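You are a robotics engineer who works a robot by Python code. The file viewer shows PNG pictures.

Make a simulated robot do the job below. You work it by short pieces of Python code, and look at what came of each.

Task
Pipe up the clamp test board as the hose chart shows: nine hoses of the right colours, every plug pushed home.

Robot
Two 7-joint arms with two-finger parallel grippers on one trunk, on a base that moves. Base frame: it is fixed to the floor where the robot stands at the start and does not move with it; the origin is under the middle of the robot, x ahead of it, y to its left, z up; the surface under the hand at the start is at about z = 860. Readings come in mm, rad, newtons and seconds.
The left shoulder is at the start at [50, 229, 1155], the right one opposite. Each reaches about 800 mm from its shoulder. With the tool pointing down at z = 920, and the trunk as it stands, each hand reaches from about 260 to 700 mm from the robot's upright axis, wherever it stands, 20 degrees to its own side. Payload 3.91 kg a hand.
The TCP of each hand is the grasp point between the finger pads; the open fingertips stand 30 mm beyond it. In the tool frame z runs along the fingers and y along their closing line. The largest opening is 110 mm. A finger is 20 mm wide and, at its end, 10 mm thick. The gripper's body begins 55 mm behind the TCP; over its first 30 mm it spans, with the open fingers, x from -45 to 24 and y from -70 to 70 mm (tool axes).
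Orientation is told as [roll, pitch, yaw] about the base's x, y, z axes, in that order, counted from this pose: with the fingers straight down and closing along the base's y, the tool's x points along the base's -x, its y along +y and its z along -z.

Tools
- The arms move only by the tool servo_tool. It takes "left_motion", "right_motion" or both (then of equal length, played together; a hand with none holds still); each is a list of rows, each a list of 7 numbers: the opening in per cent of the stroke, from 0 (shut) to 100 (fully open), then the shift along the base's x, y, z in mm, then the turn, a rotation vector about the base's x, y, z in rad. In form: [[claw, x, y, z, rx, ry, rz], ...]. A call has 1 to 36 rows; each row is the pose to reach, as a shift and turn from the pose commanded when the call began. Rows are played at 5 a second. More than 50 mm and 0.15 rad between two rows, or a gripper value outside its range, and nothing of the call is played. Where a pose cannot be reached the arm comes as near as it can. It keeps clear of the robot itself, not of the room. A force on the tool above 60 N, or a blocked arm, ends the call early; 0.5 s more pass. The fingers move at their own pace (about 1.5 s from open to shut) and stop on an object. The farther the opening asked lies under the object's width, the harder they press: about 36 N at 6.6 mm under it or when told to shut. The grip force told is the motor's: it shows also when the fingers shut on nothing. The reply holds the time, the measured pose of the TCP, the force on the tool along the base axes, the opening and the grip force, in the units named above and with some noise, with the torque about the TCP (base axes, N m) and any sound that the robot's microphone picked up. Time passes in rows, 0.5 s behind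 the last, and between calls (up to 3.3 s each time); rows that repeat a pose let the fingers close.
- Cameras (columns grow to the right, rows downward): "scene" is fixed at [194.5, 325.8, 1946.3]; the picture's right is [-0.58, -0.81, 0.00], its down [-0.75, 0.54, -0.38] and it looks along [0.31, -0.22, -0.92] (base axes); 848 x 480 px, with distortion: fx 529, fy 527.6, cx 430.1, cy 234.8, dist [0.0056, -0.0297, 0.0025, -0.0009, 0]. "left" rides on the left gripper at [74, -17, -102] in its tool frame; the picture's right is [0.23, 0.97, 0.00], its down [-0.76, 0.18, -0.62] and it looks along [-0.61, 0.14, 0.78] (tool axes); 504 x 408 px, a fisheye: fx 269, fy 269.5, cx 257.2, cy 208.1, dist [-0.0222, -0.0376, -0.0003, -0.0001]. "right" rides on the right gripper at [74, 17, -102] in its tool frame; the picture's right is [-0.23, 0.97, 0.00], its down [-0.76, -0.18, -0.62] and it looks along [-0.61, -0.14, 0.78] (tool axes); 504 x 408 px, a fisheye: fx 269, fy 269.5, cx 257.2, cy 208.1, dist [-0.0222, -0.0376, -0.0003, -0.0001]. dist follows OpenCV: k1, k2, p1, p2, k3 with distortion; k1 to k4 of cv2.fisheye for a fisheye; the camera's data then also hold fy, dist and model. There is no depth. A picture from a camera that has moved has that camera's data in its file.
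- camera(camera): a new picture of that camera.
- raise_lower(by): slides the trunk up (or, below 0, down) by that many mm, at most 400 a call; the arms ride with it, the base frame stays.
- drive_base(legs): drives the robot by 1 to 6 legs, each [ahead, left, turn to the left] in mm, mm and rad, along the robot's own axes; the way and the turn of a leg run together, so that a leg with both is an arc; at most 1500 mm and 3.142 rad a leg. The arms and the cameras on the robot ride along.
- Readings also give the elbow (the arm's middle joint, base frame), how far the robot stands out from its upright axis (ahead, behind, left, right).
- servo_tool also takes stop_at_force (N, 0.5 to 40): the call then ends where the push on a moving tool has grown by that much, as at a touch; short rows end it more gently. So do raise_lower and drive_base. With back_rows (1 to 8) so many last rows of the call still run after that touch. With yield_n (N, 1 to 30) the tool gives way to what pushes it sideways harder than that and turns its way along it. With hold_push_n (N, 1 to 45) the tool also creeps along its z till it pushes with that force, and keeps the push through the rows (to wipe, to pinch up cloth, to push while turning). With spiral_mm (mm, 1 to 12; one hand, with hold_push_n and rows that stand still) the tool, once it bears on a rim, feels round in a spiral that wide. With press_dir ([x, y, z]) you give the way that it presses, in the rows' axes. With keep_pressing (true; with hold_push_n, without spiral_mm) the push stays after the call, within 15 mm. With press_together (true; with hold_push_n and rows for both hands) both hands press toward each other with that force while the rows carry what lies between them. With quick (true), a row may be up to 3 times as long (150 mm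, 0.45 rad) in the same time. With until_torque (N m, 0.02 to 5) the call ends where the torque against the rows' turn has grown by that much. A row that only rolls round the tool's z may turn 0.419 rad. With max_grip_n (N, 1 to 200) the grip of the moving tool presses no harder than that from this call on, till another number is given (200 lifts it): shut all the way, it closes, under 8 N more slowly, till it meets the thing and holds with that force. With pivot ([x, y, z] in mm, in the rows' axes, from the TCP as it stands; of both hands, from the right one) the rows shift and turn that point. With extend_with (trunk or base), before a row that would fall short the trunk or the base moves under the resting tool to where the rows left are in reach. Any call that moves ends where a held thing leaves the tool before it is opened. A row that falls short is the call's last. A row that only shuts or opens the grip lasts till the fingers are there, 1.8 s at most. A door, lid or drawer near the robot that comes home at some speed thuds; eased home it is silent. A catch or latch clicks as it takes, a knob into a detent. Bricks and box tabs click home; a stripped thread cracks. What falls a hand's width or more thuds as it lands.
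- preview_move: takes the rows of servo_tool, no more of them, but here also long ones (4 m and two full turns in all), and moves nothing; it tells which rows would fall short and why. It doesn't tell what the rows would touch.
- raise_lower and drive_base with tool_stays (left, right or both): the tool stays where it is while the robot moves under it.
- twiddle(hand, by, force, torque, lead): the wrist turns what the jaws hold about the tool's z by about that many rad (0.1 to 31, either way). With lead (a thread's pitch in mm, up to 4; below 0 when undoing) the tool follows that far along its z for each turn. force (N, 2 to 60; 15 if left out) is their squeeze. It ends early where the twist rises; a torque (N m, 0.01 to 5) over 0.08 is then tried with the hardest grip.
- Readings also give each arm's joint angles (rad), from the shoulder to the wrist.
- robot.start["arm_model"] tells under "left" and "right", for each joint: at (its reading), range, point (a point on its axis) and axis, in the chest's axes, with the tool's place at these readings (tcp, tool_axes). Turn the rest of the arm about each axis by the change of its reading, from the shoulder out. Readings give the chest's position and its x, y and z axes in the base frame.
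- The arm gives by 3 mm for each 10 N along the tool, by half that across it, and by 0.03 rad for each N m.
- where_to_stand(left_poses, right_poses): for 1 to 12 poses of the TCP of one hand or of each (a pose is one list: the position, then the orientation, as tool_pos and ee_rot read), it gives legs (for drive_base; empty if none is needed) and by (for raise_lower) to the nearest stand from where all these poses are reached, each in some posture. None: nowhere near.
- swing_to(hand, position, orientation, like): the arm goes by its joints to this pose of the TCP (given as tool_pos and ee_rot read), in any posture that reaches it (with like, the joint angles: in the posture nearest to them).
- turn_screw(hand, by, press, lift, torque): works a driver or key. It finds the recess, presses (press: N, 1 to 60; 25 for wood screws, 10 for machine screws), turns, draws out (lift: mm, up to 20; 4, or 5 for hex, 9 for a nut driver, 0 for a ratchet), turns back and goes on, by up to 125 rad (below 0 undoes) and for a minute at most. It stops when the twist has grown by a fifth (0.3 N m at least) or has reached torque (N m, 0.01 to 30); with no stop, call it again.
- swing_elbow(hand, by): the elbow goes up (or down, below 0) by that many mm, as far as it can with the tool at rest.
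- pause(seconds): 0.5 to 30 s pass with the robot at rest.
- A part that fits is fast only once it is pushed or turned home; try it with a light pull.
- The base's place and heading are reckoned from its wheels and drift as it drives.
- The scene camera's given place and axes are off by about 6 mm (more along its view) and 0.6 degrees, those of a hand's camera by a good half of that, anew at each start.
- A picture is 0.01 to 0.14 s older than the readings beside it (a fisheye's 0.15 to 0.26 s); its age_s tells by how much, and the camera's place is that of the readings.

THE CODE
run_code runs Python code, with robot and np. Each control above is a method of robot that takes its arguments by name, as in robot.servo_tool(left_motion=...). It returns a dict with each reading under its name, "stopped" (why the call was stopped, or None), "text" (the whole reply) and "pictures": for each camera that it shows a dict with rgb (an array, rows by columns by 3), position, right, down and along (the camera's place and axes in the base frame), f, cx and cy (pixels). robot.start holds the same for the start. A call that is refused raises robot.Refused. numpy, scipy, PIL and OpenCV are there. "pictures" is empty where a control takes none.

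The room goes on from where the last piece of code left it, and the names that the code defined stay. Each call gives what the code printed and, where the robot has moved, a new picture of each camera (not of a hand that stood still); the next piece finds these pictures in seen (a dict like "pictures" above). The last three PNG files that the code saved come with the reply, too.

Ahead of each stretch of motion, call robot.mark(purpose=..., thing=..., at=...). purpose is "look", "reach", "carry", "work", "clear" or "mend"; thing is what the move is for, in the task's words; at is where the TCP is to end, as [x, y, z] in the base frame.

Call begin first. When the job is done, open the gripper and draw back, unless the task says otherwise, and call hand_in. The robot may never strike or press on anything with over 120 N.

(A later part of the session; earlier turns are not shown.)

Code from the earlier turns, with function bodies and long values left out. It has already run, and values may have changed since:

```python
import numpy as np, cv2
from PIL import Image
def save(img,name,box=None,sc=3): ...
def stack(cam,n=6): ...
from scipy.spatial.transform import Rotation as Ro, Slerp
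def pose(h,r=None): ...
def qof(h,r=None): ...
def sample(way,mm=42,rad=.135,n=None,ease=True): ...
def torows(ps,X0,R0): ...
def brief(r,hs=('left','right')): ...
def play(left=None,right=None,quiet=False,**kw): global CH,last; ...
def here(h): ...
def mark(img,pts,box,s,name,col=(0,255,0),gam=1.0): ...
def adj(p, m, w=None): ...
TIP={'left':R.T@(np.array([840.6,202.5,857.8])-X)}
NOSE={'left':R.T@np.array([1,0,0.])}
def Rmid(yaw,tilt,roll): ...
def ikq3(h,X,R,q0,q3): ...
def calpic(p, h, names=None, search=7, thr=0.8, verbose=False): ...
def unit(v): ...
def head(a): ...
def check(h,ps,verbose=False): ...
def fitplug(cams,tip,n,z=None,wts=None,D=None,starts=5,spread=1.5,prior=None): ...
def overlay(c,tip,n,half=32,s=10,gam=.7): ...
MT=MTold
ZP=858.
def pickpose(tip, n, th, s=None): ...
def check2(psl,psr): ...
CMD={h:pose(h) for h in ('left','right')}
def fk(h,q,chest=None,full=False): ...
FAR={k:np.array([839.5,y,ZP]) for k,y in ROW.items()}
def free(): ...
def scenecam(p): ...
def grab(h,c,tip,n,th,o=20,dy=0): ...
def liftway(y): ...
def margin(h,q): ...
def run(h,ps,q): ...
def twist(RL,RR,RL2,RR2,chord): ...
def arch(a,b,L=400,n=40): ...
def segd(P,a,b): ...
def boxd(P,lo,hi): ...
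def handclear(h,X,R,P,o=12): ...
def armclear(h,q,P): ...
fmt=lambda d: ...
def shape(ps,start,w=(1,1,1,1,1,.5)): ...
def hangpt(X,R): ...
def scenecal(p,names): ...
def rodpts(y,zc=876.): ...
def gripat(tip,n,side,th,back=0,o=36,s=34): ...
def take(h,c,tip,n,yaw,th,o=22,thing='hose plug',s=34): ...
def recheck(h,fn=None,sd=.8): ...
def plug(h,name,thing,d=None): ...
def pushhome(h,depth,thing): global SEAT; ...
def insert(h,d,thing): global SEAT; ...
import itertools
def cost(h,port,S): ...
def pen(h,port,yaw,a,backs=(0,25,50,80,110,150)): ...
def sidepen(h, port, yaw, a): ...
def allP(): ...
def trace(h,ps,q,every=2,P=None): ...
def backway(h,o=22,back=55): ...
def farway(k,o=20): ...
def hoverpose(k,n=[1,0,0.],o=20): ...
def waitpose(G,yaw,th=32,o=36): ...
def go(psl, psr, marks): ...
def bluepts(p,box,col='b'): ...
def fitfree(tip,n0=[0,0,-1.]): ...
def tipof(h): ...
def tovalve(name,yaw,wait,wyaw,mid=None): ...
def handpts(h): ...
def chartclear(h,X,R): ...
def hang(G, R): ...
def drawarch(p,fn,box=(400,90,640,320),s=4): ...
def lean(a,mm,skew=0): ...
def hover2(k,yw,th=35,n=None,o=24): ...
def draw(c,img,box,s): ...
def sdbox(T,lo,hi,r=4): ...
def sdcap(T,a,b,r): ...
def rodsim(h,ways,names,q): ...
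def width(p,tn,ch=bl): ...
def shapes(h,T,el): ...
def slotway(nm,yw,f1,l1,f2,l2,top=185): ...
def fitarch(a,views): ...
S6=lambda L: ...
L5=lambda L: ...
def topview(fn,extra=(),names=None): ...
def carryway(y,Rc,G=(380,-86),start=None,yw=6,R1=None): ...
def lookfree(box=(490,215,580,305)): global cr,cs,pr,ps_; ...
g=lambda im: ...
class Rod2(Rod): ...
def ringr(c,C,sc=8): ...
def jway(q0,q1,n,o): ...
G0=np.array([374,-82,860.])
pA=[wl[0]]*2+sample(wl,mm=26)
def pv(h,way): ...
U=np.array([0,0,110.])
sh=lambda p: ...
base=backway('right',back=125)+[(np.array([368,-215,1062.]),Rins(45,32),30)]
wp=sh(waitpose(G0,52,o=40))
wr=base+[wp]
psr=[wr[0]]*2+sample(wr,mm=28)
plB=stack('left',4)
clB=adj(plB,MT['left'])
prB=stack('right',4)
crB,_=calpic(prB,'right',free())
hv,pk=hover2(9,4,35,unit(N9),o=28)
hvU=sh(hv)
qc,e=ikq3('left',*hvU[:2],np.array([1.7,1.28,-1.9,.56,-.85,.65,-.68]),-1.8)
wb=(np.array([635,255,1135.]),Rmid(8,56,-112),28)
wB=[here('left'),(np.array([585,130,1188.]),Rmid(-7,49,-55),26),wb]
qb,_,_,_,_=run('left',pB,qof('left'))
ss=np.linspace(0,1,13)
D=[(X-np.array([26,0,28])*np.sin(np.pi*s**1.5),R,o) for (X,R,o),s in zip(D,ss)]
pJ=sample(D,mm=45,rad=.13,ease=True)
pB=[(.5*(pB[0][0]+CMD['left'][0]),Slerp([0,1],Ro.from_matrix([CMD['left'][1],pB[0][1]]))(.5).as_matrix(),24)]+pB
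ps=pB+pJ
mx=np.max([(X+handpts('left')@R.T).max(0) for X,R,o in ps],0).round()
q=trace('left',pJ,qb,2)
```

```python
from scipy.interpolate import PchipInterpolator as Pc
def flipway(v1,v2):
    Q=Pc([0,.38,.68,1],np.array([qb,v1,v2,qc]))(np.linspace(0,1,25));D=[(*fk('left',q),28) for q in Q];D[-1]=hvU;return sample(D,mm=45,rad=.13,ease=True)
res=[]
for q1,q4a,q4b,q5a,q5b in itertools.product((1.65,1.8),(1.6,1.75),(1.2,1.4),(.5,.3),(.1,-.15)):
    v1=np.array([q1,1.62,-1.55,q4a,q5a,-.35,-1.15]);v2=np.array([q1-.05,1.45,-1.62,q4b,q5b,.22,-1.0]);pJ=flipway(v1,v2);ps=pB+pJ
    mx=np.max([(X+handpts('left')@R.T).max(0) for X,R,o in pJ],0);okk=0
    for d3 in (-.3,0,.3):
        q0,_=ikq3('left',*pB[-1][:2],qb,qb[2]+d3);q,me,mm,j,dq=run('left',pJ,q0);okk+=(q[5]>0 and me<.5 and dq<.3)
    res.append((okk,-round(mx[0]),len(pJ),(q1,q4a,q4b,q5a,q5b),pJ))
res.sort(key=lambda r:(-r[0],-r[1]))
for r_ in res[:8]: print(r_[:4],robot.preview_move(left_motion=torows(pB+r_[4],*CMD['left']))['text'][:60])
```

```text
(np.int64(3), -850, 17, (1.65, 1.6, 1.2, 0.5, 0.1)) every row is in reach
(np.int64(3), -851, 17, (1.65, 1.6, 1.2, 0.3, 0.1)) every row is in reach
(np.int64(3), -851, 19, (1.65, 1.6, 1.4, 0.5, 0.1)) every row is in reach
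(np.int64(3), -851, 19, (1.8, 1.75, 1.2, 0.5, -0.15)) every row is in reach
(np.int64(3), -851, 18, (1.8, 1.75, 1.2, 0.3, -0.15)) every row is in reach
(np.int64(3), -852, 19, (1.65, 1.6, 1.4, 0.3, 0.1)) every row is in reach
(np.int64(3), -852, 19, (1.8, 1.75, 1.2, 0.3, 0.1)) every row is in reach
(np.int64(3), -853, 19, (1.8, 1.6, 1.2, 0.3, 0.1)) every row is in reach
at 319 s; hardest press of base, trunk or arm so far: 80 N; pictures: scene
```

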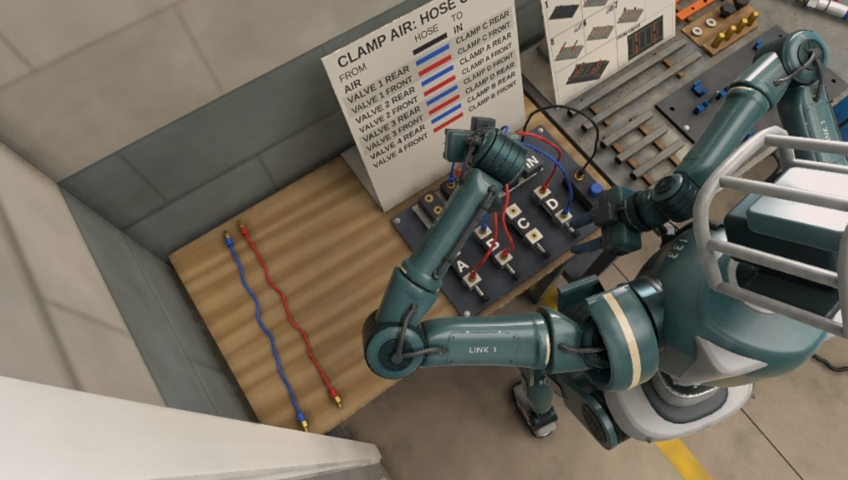

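```python
res=[];rg=np.random.default_rng(1)
for i in range(260):
    v1=np.array([rg.uniform(1.5,1.9),rg.uniform(1.65,1.85),-1.55,rg.uniform(1.7,1.95),rg.uniform(.1,.7),-.35,-1.15]);v2=np.array([rg.uniform(1.5,1.9),rg.uniform(1.55,1.8),-1.62,rg.uniform(1.3,1.7),rg.uniform(-.5,.2),rg.uniform(.2,.4),-1.0])
    pJ=flipway(v1,v2);mx=np.max([(X+handpts('left')@R.T).max(0) for X,R,o in pJ],0);res.append((max(mx[0]-822,mx[1]-500,0)+len(pJ)*.5,mx.round(),v1,v2,pJ))
res.sort(key=lambda r:r[0]);good=[]
for r_ in res[:14]:
    pJ=r_[4];okk=0
    for d3 in (-.3,0,.3):
        q0,_=ikq3('left',*pB[-1][:2],qb,qb[2]+d3);q,me,mm,j,dq=run('left',pJ,q0);okk+=(q[5]>0 and me<.5 and dq<.3)
    t_=robot.preview_move(left_motion=torows((pB+pJ)[:36],*CMD['left']))['text'][:40];print(okk,len(pJ),r_[1],r_[2],r_[3],t_)
    if okk==3 and 'every' in t_: good.append(r_)
if good: trace('left',good[0][4],qb,2)
```

```text
0 16 [ 812.  487. 1227.] [ 1.6   1.8  -1.55  1.75  0.6  -0.35 -1.15] [ 1.53  1.76 -1.62  1.37 -0.24  0.26 -1.  ] every row is in reach
1 16 [ 812.  487. 1235.] [ 1.56  1.81 -1.55  1.76  0.39 -0.35 -1.15] [ 1.6   1.74 -1.62  1.4  -0.32  0.2  -1.  ] every row is in reach
1 16 [ 812.  487. 1237.] [ 1.55  1.68 -1.55  1.72  0.39 -0.35 -1.15] [ 1.52  1.75 -1.62  1.46 -0.36  0.22 -1.  ] every row is in reach
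2 17 [ 812.  487. 1288.] [ 1.74  1.7  -1.55  1.77  0.27 -0.35 -1.15] [ 1.54  1.74 -1.62  1.56 -0.08  0.21 -1.  ] every row is in reach
2 17 [ 812.  487. 1240.] [ 1.51  1.68 -1.55  1.78  0.42 -0.35 -1.15] [ 1.65  1.77 -1.62  1.38 -0.11  0.36 -1.  ] every row is in reach
2 17 [ 812.  487. 1272.] [ 1.59  1.77 -1.55  1.83  0.37 -0.35 -1.15] [ 1.73  1.75 -1.62  1.39 -0.15  0.22 -1.  ] every row is in reach
1 17 [ 812.  487. 1242.] [ 1.51  1.69 -1.55  1.77  0.13 -0.35 -1.15] [ 1.54  1.68 -1.62  1.4  -0.3   0.35 -1.  ] every row is in reach
2 17 [ 815.  487. 1238.] [ 1.58  1.72 -1.55  1.7   0.36 -0.35 -1.15] [ 1.52  1.61 -1.62  1.39 -0.27  0.23 -1.  ] every row is in reach
1 17 [ 816.  487. 1242.] [ 1.51  1.7  -1.55  1.8   0.12 -0.35 -1.15] [ 1.56  1.62 -1.62  1.44 -0.19  0.26 -1.  ] every row is in reach
2 17 [ 812.  488. 1274.] [ 1.76  1.68 -1.55  1.76  0.61 -0.35 -1.15] [ 1.53  1.73 -1.62  1.32 -0.14  0.32 -1.  ] every row is in reach
1 17 [ 812.  487. 1240.] [ 1.57  1.85 -1.55  1.84  0.17 -0.35 -1.15] [ 1.51  1.7  -1.62  1.32 -0.46  0.28 -1.  ] every row is in reach
2 17 [ 812.  487. 1238.] [ 1.66  1.68 -1.55  1.91  0.67 -0.35 -1.15] [ 1.59  1.7  -1.62  1.45 -0.01  0.21 -1.  ] every row is in reach
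2 18 [ 812.  487. 1309.] [ 1.67  1.78 -1.55  1.81  0.45 -0.35 -1.15] [ 1.84  1.73 -1.62  1.45 -0.19  0.27 -1.  ] every row is in reach
2 18 [ 812.  487. 1257.] [ 1.58  1.7  -1.55  1.82  0.41 -0.35 -1.15] [ 1.69  1.69 -1.62  1.39  0.05  0.26 -1.  ] every row is in reach
at 319 s; hardest press of base, trunk or arm so far: 80 N; pictures: scene
```

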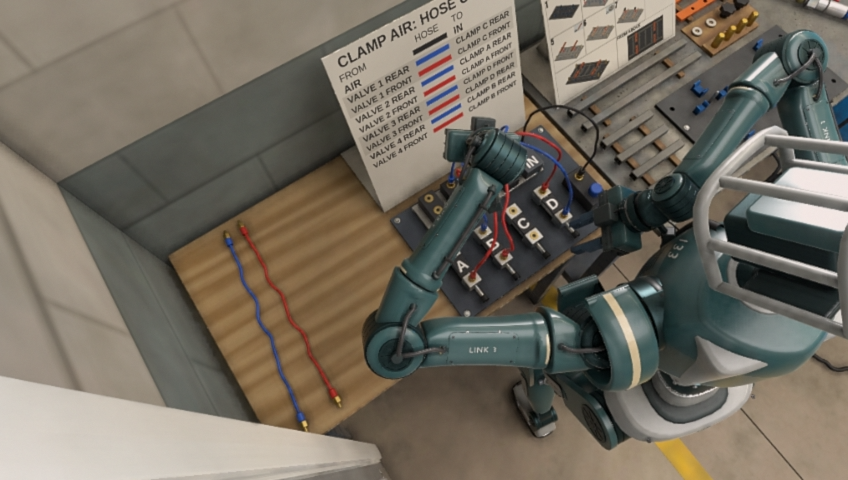

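```python
good=[]
for i,r_ in enumerate(res[:14]):
    o=[]
    for d3 in (-.4,0,.4):
        q0,_=ikq3('left',*pB[-1][:2],qb,qb[2]+d3);q,me,mm,j,dq=run('left',r_[4],q0);o.append((round(q[5],2),round(me,1),round(dq,2),round(mm,2)))
    print(i,np.array(o).tolist())
    if all(a[0]>0 and a[1]<.5 for a in o): good.append((max(a[2] for a in o),i))
good.sort();print(good);pJ=res[good[0][1]][4];trace('left',pJ,qb,1)
```

```text
0 [[-0.42, 45.9, 1.81, 0.0], [0.75, 0.0, 0.42, 0.52], [0.71, 0.0, 0.29, 0.52]]
1 [[0.79, 0.0, 0.64, 0.44], [0.74, 0.0, 0.37, 0.52], [0.7, 0.0, 0.24, 0.52]]
2 [[0.78, 0.0, 0.58, 0.34], [0.74, 0.0, 0.36, 0.52], [0.7, 0.0, 0.25, 0.52]]
3 [[0.73, 0.0, 0.59, 0.45], [0.7, 0.0, 0.26, 0.52], [0.68, 0.0, 0.18, 0.52]]
4 [[-0.42, 49.6, 1.09, 0.0], [0.72, 0.0, 0.26, 0.52], [0.7, 0.0, 0.21, 0.52]]
5 [[0.75, 0.0, 0.58, 0.41], [0.72, 0.0, 0.28, 0.52], [0.69, 0.0, 0.19, 0.52]]
6 [[0.71, 0.0, 0.73, 0.33], [0.7, 0.0, 0.31, 0.52], [0.69, 0.0, 0.21, 0.52]]
7 [[0.73, 0.0, 0.56, 0.37], [0.7, 0.0, 0.29, 0.52], [0.68, 0.0, 0.18, 0.52]]
8 [[0.69, 0.0, 0.79, 0.34], [0.68, 0.0, 0.33, 0.52], [0.67, 0.0, 0.24, 0.52]]
9 [[0.75, 0.0, 0.54, 0.44], [0.72, 0.0, 0.3, 0.52], [0.69, 0.0, 0.23, 0.52]]
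10 [[0.79, 0.0, 0.55, 0.48], [0.74, 0.0, 0.33, 0.52], [0.7, 0.0, 0.23, 0.52]]
11 [[-0.42, 44.8, 2.53, 0.0], [0.71, 0.0, 0.26, 0.52], [0.69, 0.0, 0.2, 0.52]]
12 [[0.76, 0.0, 0.55, 0.45], [0.72, 0.0, 0.24, 0.52], [0.68, 0.0, 0.17, 0.52]]
13 [[0.71, 0.0, 0.51, 0.36], [0.69, 0.0, 0.2, 0.52], [0.67, 0.0, 0.19, 0.52]]
[(np.float64(0.51), 13), (np.float64(0.54), 9), (np.float64(0.55), 10), (np.float64(0.55), 12), (np.float64(0.56), 7), (np.float64(0.58), 2), (np.float64(0.58), 5), (np.float64(0.59), 3), (np.float64(0.64), 1), (np.float64(0.73), 6), (np.float64(0.79), 8)]
  0 [ 648.  253. 1131.] [ 1.89  1.8  -1.56  1.94  1.04 -1.03 -1.36] e0 m0.57 dq0.09 el [ 220.  325. 1132.] body 195
  1 [ 669.  247. 1127.] [ 1.87  1.77 -1.62  1.93  0.9  -0.91 -1.33] e0 m0.58 dq0.14 el [ 229.  324. 1135.] neck 185
  2 [ 687.  239. 1123.] [ 1.85  1.75 -1.67  1.92  0.77 -0.79 -1.3 ] e0 m0.60 dq0.13 el [ 236.  323. 1137.] neck 173
  3 [ 702.  229. 1123.] [ 1.83  1.73 -1.71  1.89  0.66 -0.65 -1.27] e0 m0.62 dq0.13 el [ 242.  322. 1138.] neck 166
  4 [ 714.  220. 1126.] [ 1.83  1.71 -1.75  1.86  0.56 -0.52 -1.25] e0 m0.65 dq0.13 el [ 246.  321. 1138.] neck 164
  5 [ 721.  211. 1134.] [ 1.83  1.7  -1.78  1.83  0.48 -0.38 -1.24] e0 m0.68 dq0.14 el [ 249.  321. 1138.] neck 169
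  6 [ 727.  212. 1151.] [ 1.85  1.7  -1.78  1.77  0.44 -0.23 -1.25] e0 m0.74 dq0.15 el [ 251.  320. 1138.] neck 184
  7 [ 733.  235. 1175.] [ 1.68  1.69 -1.61  1.65  0.46 -0.03 -1.31] e0 m0.86 dq0.20 el [ 251.  320. 1145.] body 215
  8 [ 736.  275. 1187.] [ 1.52  1.69 -1.47  1.5   0.27  0.16 -1.15] e0 m0.88 dq0.19 el [ 252.  320. 1151.] up 225
  9 [ 737.  316. 1176.] [ 1.45  1.68 -1.42  1.35  0.13  0.28 -1.07] e0 m0.88 dq0.14 el [ 254.  320. 1153.] up 225
  10 [ 744.  345. 1152.] [ 1.4   1.64 -1.4   1.21 -0.05  0.38 -0.99] e0 m0.92 dq0.18 el [ 266.  317. 1152.] up 222
  11 [ 754.  362. 1128.] [ 1.39  1.59 -1.39  1.08 -0.25  0.45 -0.89] e0 m0.98 dq0.20 el [ 282.  312. 1149.] up 217
  12 [ 764.  375. 1106.] [ 1.41  1.53 -1.41  0.97 -0.44  0.51 -0.82] e0 m0.94 dq0.19 el [ 299.  306. 1146.] up 210
  13 [ 772.  387. 1084.] [ 1.44  1.47 -1.44  0.87 -0.6   0.57 -0.76] e0 m0.84 dq0.16 el [ 316.  299. 1144.] up 204
  14 [ 777.  400. 1065.] [ 1.48  1.41 -1.48  0.77 -0.75  0.61 -0.72] e0 m0.74 dq0.14 el [ 332.  291. 1143.] up 196
  15 [ 780.  413. 1048.] [ 1.51  1.36 -1.53  0.68 -0.87  0.65 -0.68] e0 m0.64 dq0.12 el [ 346.  283. 1144.] up 189
  16 [ 780.  427. 1033.] [ 1.55  1.31 -1.58  0.59 -0.98  0.68 -0.65] e0 m0.56 dq0.11 el [ 360.  274. 1145.] up 181
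  17 [ 780.  433. 1029.] [ 1.55  1.29 -1.6   0.56 -1.02  0.69 -0.65] e0 m0.52 dq0.04 el [ 366.  270. 1146.] up 178
at 319 s; hardest press of base, trunk or arm so far: 80 N; pictures: none, as the robot has not moved
```

```python
pJ=res[7][4];ps=pB+pJ;print([X.round().tolist() for X,R,o in pJ[::2]],min(chartclear('left',X,R) for X,R,o in ps))
if check('left',ps):
    robot.mark(purpose='reach',thing='blue hose',at=list(map(float,pk[0])));r=play(ps);print(r['chest position'],r['trunk travel left (down, up)'],r['stands out'])
```

```text
[[648.0, 263.0, 1134.0], [687.0, 282.0, 1132.0], [715.0, 286.0, 1135.0], [733.0, 278.0, 1139.0], [745.0, 267.0, 1125.0], [754.0, 270.0, 1091.0], [771.0, 313.0, 1047.0], [783.0, 384.0, 1026.0], [780.0, 433.0, 1029.0]] 95.9481229530835
left 29 rows; err 0.0 pillar 122 elbow z min 1130 end q [ 1.51  1.29 -1.51  0.56 -1.07  0.7  -0.64] el [ 365.  270. 1142.] | every row is in reach
t 325.8 stopped: None
left [ 779.7  431.6 1029.9] F [0.1, -0.2, -0.6] T [-0.01, -0.01, 0.0] w 28.0 g 0.1 q [ 1.25  1.27 -0.99  0.58 -1.39  0.78 -0.58] el [ 367.  272. 1123.]
  >> left joints allow a turn about the tool's z of: [2.443, -3.491]
  >> hardest press of base, trunk or arm so far: 80 N
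  >> stops so far: 1
[75.5, -189.5, 1145.7] [-366.0, 137.0] [550.0, 295.0, 828.0, 295.0]
at 326 s; hardest press of base, trunk or arm so far: 80 N; pictures: scene, left
```

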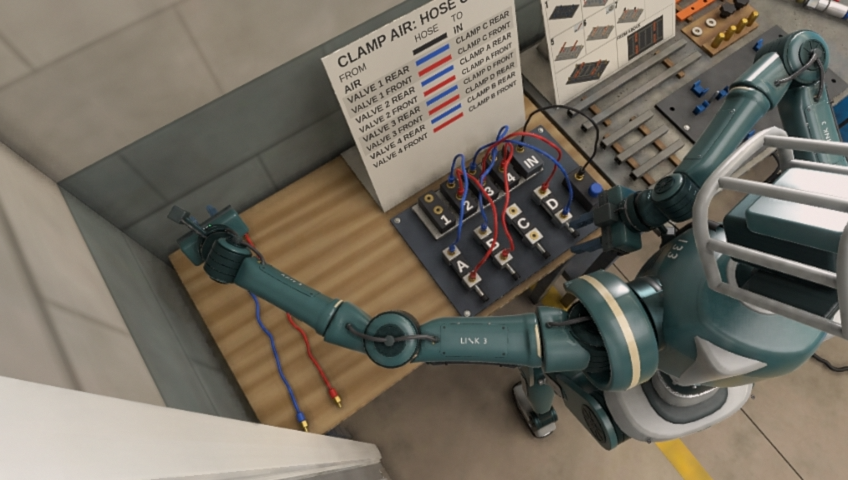

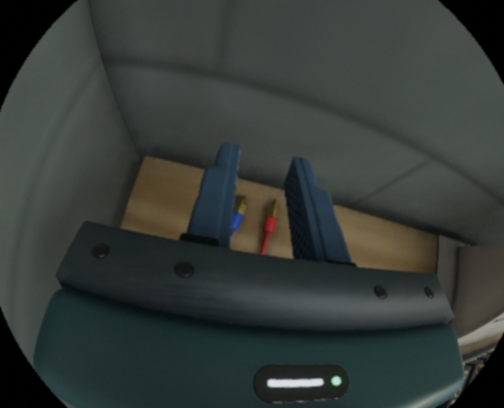

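```python
psB=stack('scene',5);save(psB['rgb'],'a.png',(420,95,620,300),6)
robot.mark(purpose='reach',thing='blue hose',at=list(map(float,hv[0])))
last=robot.raise_lower(by=-110);CH=np.array(last['chest position']);brief(last);print(CH,last['chest axes'])
for h in ('left','right'): CMD[h]=(CMD[h][0]-U,CMD[h][1]);print(h,pose(h)[0]-CMD[h][0])
pic=stack('left',5);c=adj(pic,MT['left'])
t,n,s=max((fitplug([c],FAR[9]+[dx,dy,0],unit(N9),z=ZP,starts=2) for dx in (0,-4,4) for dy in (0,-4,4)),key=lambda a:a[2]);print(t,n,s,t-FAR[9]);Image.fromarray(overlay(c,t,n,45,6)).save('b.png')
```

```text
t 327.6 stopped: None
left [780.6 430.6 921.7] F [0.1, -0.1, -0.1] T [-0.01, -0.01, 0.04] w 28.0 g 0.0 q [ 1.25  1.27 -1.    0.58 -1.37  0.77 -0.58] el [ 363.  273. 1014.]
right [ 333.4 -133.3  944.8] F [-0.6, -0.2, -0.4] T [0.03, 0.04, -0.01] w 40.1 g 0.0 q [ 2.02  0.07 -1.58  2.23 -1.71  1.03 -1.99] el [ 331. -496. 1176.]
  >> hardest press of base, trunk or arm so far: 80 N
  >> stops so far: 1
[  76.8 -189.3 1039.3] [[0.964, -0.266, -0.0001], [0.266, 0.964, -0.0001], [0.0001, 0.0, 1.0]]
left [ 0.27 -1.98  2.9 ]
right [-0.89 -0.47 -0.33]
[838.03 426.39 858.  ] [ 0.99 -0.13  0.  ] 64.76065574884416 [-0.25  1.42  0.  ]
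at 328 s; hardest press of base, trunk or arm so far: 80 N; pictures: scene, right, left, a.png, b.png
```

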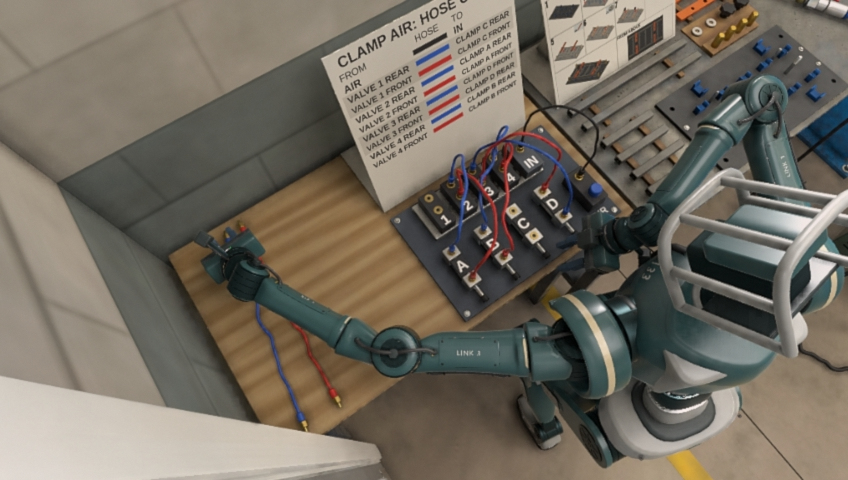

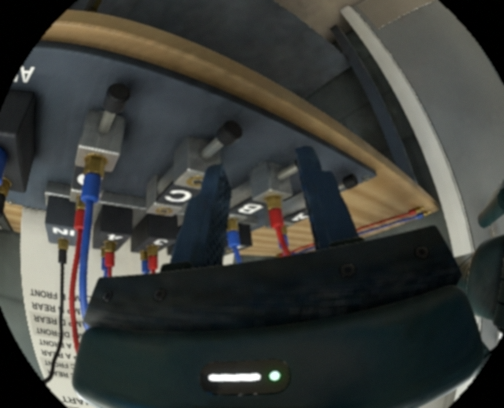

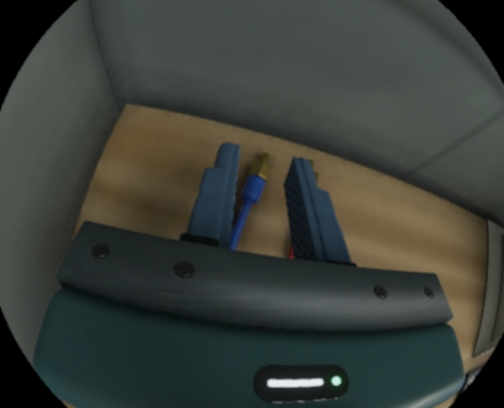

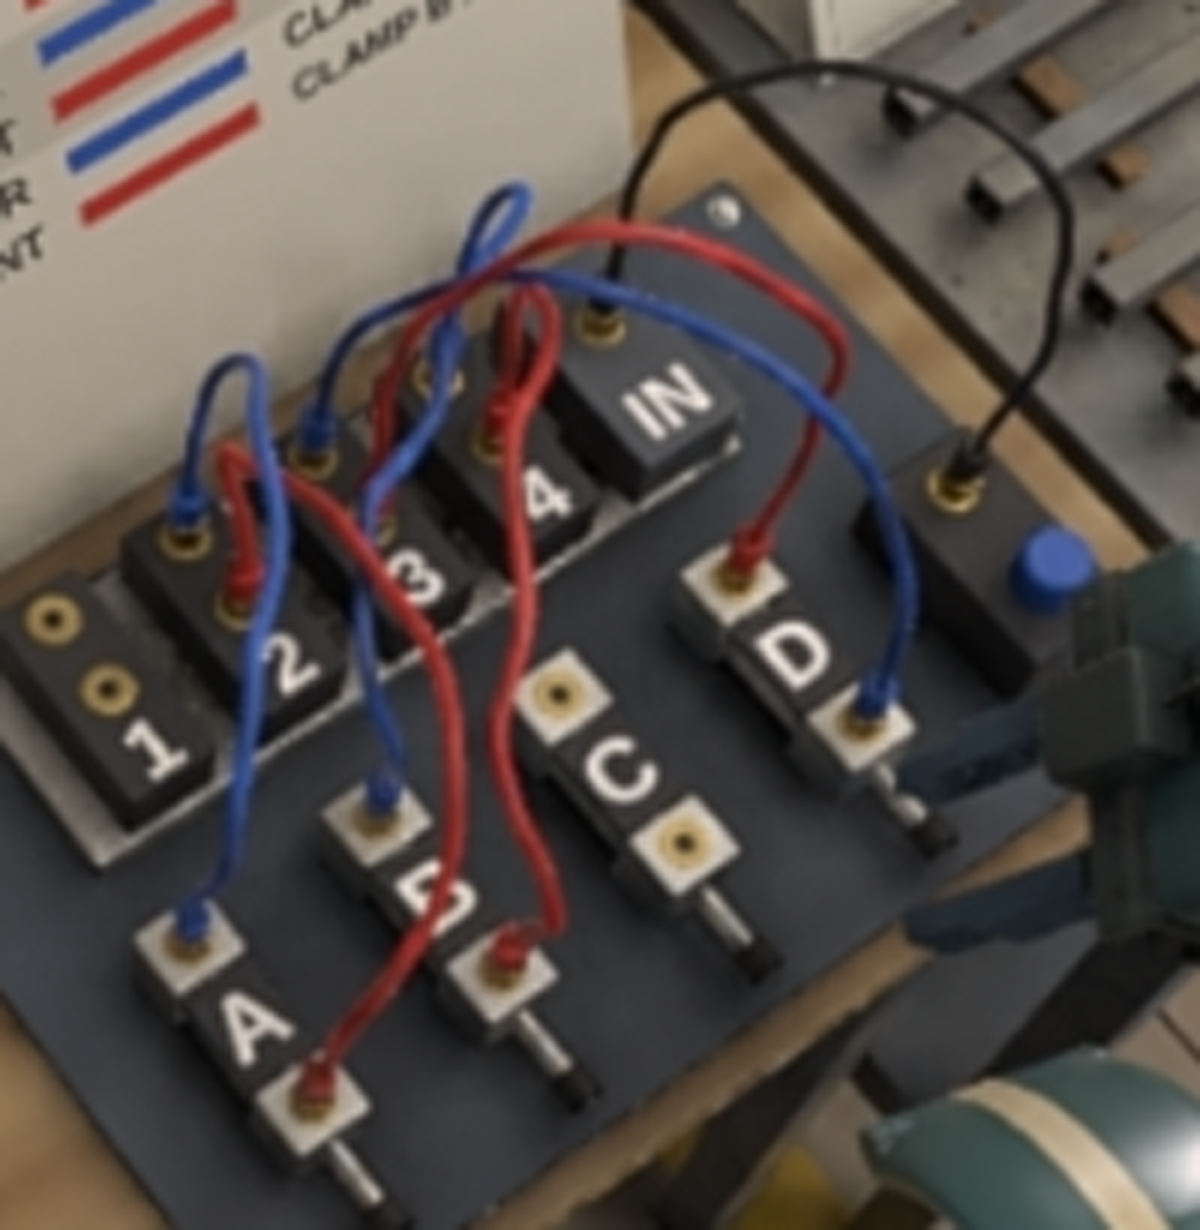

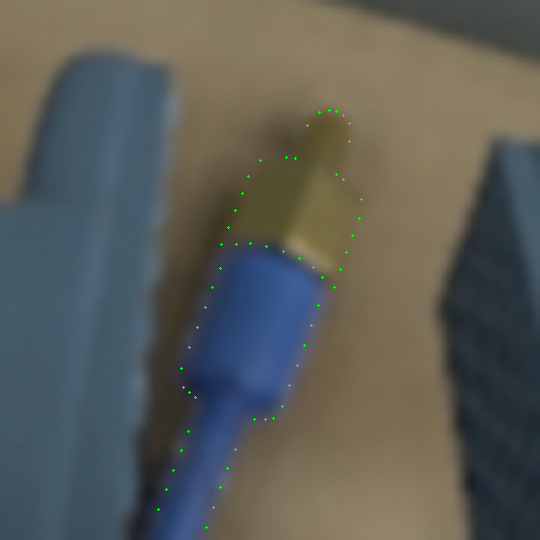

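```python
import inspect
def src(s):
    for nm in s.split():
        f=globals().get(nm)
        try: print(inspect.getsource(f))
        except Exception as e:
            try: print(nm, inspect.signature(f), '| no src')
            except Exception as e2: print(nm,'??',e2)
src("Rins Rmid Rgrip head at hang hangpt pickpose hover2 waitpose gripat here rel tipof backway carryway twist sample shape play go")
```

```text
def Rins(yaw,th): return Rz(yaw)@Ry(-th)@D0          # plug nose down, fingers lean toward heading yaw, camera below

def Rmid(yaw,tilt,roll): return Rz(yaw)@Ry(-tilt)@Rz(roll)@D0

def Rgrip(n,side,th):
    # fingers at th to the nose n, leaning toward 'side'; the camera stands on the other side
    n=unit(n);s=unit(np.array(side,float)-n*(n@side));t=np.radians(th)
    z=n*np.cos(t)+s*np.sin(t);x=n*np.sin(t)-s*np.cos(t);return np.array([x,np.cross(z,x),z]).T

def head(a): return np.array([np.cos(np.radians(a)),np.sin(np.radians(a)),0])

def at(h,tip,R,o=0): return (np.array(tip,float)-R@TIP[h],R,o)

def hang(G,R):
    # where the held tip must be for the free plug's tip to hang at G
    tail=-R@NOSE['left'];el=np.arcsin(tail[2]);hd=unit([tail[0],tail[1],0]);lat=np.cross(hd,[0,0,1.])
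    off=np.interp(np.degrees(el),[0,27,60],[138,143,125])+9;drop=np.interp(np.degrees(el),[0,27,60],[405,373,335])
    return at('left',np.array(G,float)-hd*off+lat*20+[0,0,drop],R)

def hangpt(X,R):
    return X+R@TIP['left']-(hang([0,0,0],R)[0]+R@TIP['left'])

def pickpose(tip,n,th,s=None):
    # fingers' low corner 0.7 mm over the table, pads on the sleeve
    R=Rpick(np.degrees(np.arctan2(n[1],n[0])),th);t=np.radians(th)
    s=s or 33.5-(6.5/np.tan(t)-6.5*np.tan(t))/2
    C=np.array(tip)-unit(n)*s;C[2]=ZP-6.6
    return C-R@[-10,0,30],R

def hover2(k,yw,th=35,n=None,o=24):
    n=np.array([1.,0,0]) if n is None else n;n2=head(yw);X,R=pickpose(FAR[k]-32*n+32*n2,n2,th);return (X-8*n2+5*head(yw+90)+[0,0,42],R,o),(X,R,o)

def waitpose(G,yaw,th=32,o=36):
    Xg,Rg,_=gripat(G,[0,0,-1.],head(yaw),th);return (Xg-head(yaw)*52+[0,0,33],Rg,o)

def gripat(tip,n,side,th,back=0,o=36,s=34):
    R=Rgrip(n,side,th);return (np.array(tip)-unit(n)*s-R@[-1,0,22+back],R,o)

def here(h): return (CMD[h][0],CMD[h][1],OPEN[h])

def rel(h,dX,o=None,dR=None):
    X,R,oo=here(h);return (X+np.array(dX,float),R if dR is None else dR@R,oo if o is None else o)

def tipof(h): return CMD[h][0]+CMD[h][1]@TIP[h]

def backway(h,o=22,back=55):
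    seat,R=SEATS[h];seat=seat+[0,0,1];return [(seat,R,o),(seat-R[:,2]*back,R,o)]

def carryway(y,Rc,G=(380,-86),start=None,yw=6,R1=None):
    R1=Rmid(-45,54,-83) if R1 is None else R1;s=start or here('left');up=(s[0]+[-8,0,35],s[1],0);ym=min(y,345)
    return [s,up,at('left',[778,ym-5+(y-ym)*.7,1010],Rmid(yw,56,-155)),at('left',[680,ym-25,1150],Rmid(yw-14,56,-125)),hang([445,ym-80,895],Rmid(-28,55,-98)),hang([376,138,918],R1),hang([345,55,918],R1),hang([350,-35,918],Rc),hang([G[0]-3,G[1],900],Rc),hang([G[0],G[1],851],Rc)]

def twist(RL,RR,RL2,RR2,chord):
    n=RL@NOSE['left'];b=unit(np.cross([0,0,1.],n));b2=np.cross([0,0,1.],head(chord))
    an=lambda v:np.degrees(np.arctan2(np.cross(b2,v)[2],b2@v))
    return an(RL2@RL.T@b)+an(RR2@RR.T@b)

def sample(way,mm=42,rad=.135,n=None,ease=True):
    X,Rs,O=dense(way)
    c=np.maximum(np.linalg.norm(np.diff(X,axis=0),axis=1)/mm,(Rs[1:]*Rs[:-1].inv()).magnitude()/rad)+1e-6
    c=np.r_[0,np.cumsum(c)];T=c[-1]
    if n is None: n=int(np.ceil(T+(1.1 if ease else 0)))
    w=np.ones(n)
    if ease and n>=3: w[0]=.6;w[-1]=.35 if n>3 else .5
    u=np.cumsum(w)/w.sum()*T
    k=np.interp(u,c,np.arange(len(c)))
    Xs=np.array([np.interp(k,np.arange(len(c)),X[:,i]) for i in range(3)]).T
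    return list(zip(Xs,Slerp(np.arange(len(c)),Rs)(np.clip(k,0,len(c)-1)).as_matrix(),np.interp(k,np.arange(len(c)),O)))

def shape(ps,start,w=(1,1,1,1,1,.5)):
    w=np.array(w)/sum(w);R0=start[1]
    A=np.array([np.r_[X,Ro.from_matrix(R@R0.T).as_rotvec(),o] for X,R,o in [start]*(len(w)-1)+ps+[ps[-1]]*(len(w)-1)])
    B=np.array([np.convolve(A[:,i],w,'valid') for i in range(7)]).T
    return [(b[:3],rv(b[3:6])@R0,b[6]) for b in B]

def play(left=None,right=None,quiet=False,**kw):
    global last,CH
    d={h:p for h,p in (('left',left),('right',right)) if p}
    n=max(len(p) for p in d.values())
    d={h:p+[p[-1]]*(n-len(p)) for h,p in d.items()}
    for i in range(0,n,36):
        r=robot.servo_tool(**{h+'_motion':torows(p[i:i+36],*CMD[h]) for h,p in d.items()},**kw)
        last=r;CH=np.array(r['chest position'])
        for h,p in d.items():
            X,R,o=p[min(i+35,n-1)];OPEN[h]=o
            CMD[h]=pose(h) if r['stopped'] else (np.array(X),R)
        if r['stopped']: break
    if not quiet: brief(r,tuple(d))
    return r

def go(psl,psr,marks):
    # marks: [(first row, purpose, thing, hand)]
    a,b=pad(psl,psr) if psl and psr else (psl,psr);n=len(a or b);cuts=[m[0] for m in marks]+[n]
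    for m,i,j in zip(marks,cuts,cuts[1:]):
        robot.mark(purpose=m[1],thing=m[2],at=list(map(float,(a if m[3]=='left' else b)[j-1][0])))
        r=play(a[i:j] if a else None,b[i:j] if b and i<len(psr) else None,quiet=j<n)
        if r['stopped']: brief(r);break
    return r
at 328 s; hardest press of base, trunk or arm so far: 80 N; pictures: none, as the robot has not moved
```

```python
print(t,n)
n2=head(4); tv=t-32*n+32*n2
robot.mark(purpose='reach',thing='blue hose (V1 rear to clamp C rear)',at=list(map(float,pickpose(tv,n2,35)[0])))
pic=grab('left',c,tv,n2,35,27)
print(TIP['left'],NOSE['left'])
```

```text
[838.03 426.39 858.  ] [ 0.99 -0.13  0.  ]
move [  9.26  -1.68 -44.59] turn [ 0.24  0.21 -0.01]
None [789.0, 430.4, 875.2] [0.1, 0.1, -1.1]
t 330.8 stopped: None
left [789.  430.3 875.5] F [1.0, 0.6, 0.5] T [0.01, -0.02, -0.05] w 11.9 g 36.0 q [ 1.19  1.18 -0.96  0.43 -1.3   0.71 -0.72] el [384. 250. 999.]
  >> left joints allow a turn about the tool's z of: [2.269, -3.665]
  >> hardest press of base, trunk or arm so far: 80 N
  >> stops so far: 1
corner z 850.9
in hand [13.76 -0.76 51.47] angle 35.0 ny 0.001 shift [ 0.12 -0.76  0.02] score 32.4
[13.76 -0.1  51.47] [0.57 0.   0.82]
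at 331 s; hardest press of base, trunk or arm so far: 80 N; pictures: scene, left, a.png
```

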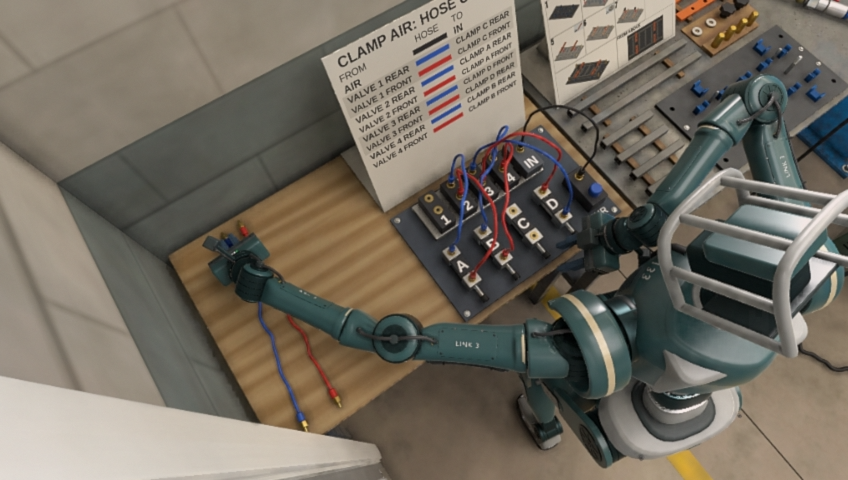

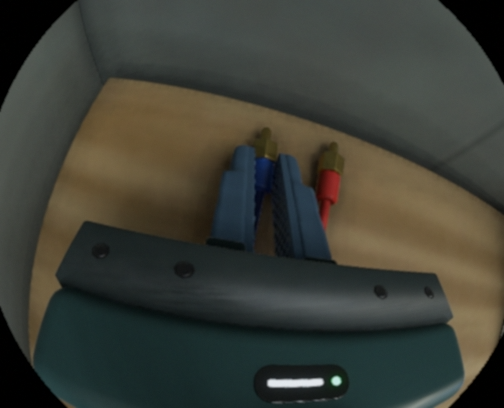

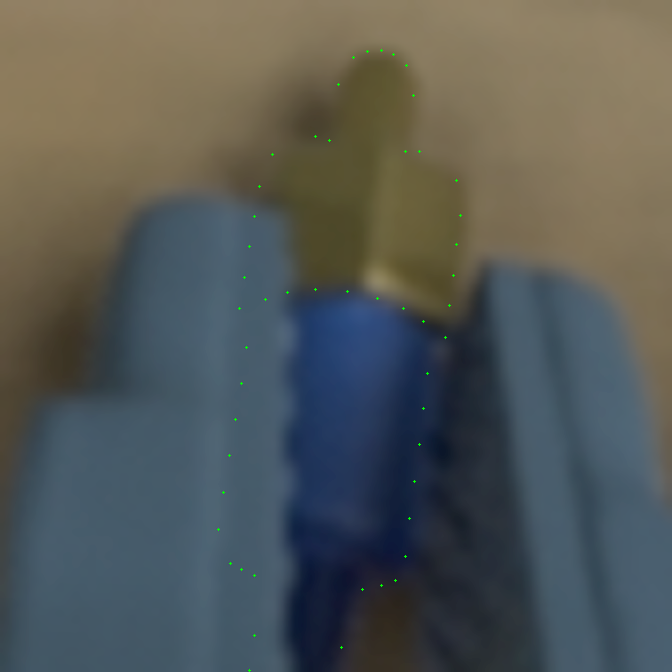

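```python
psC=stack('scene',5);csC=scenecam(psC);prC=stack('right',4);crC,_=calpic(prC,'right',free(),verbose=True)
box=np.array([400,95,630,320])
Image.fromarray(mark(psC['rgb'],[[np.nan,np.nan]],box,5,None,gam=.8)).save('a.png')
Image.fromarray(draw(csC,psC['rgb'],box,5)).save('b.png')
Image.fromarray(draw(crC,prC['rgb'],np.array([0,0,504,408]),2)).save('c.png')
```

```text
cal ['CR'] [ 0.27 -0.52  0.2  -0.17 -0.47 -0.92] rms px 0.05
at 331 s; hardest press of base, trunk or arm so far: 80 N; pictures: a.png, b.png, c.png
```

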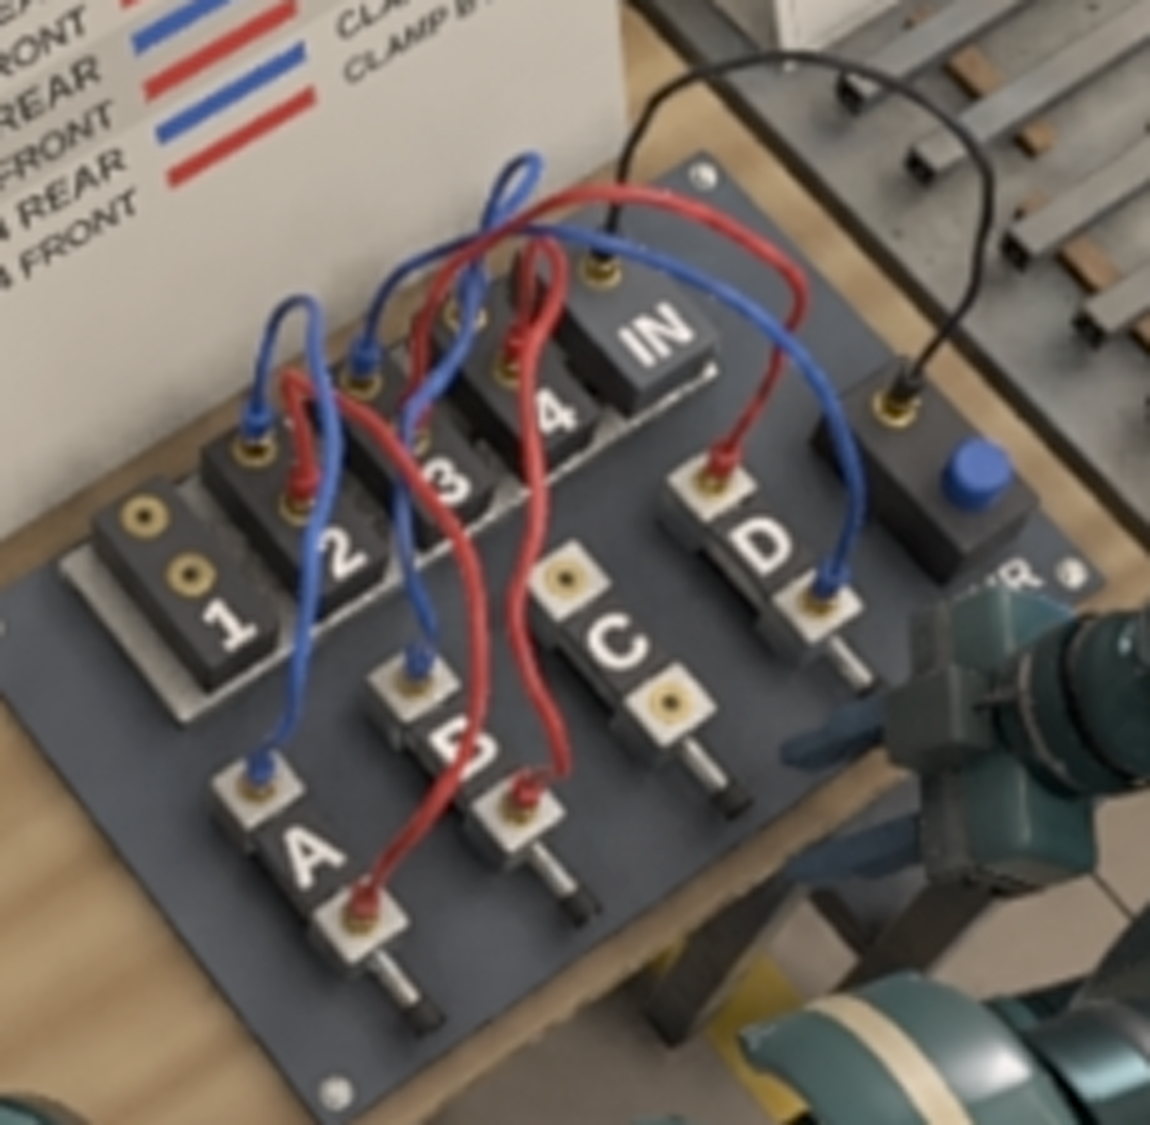

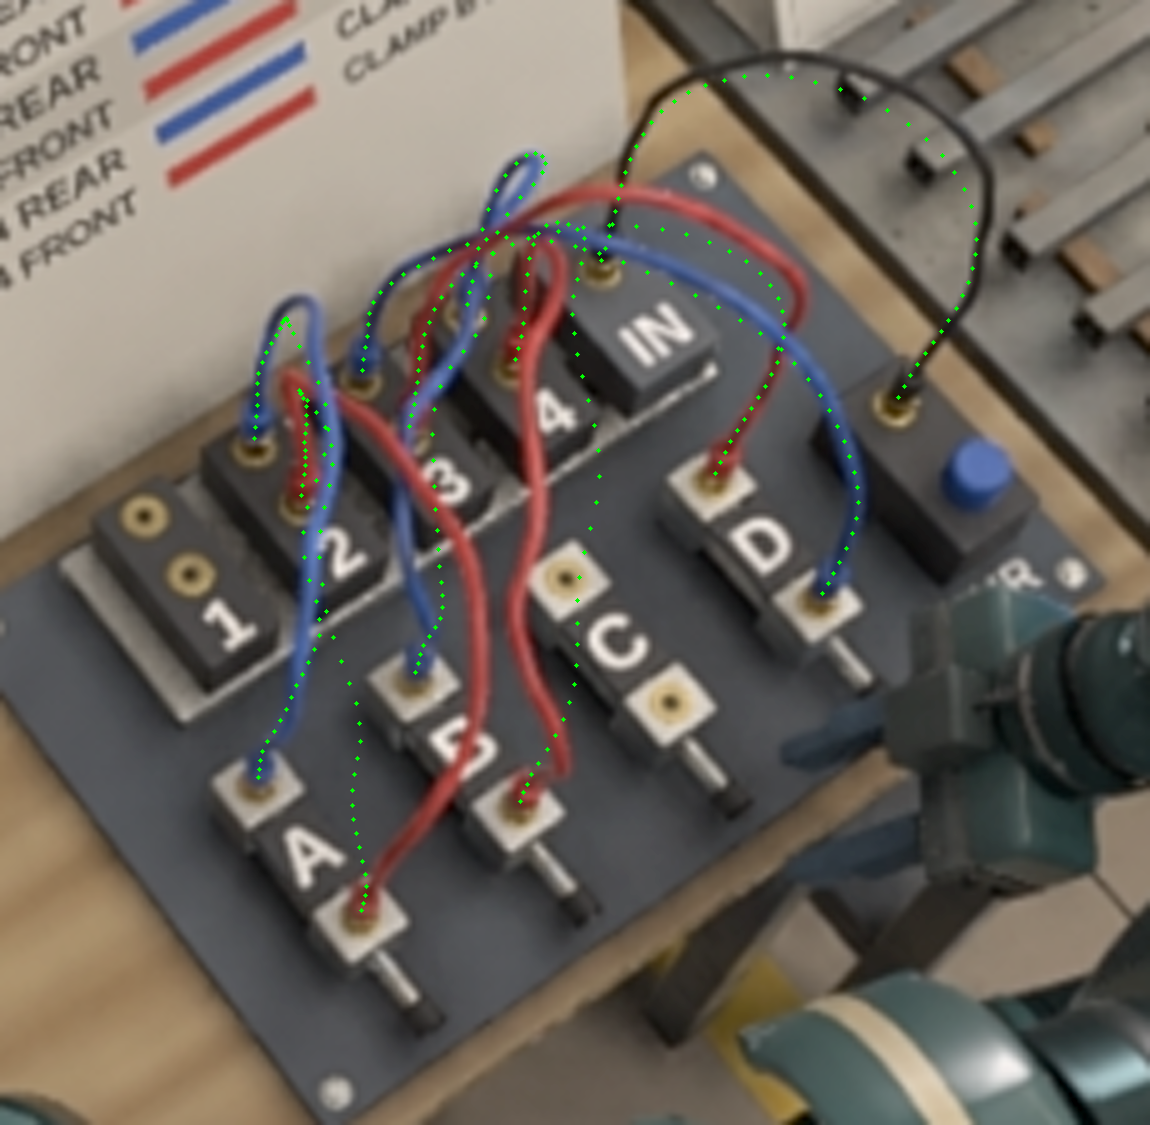

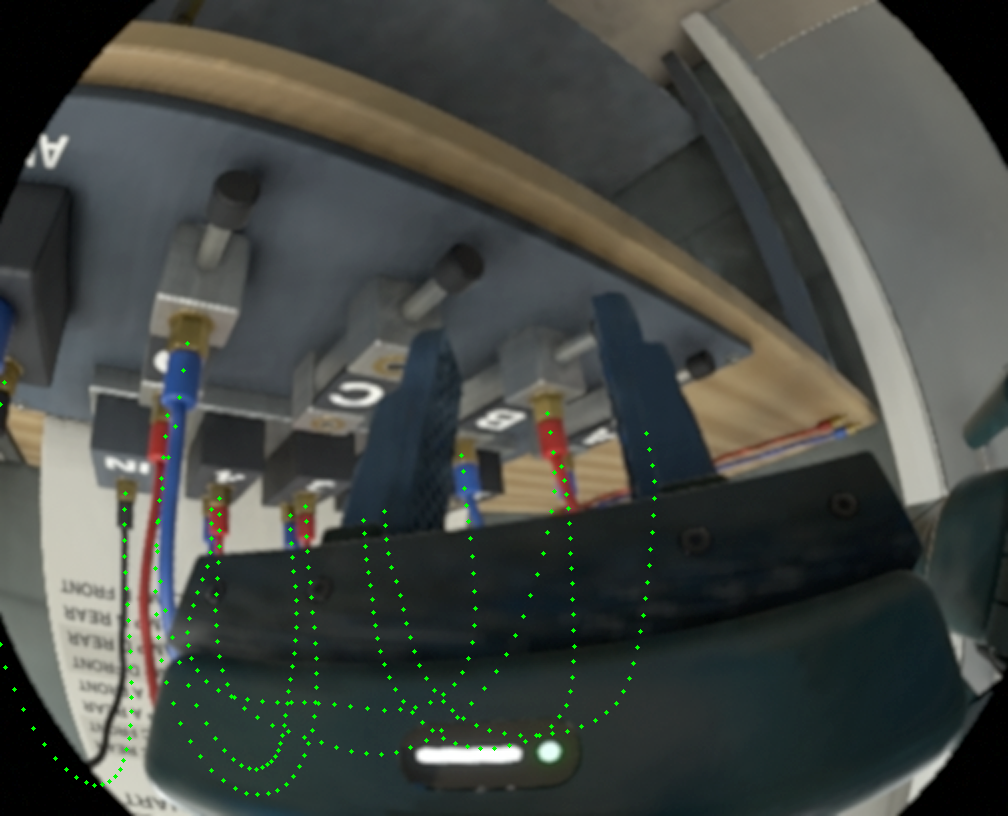

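```python
Image.fromarray(draw(clB,plB['rgb'],np.array([0,0,504,408]),2)).save('a.png')
Image.fromarray(draw(crB,prB['rgb'],np.array([0,0,504,408]),2)).save('b.png')
print(clB['position'],crB['position'])
```

```text
[ 442.31   25.28 1221.98] [ 248.17 -217.39 1100.55]
at 331 s; hardest press of base, trunk or arm so far: 80 N; pictures: a.png, b.png
```

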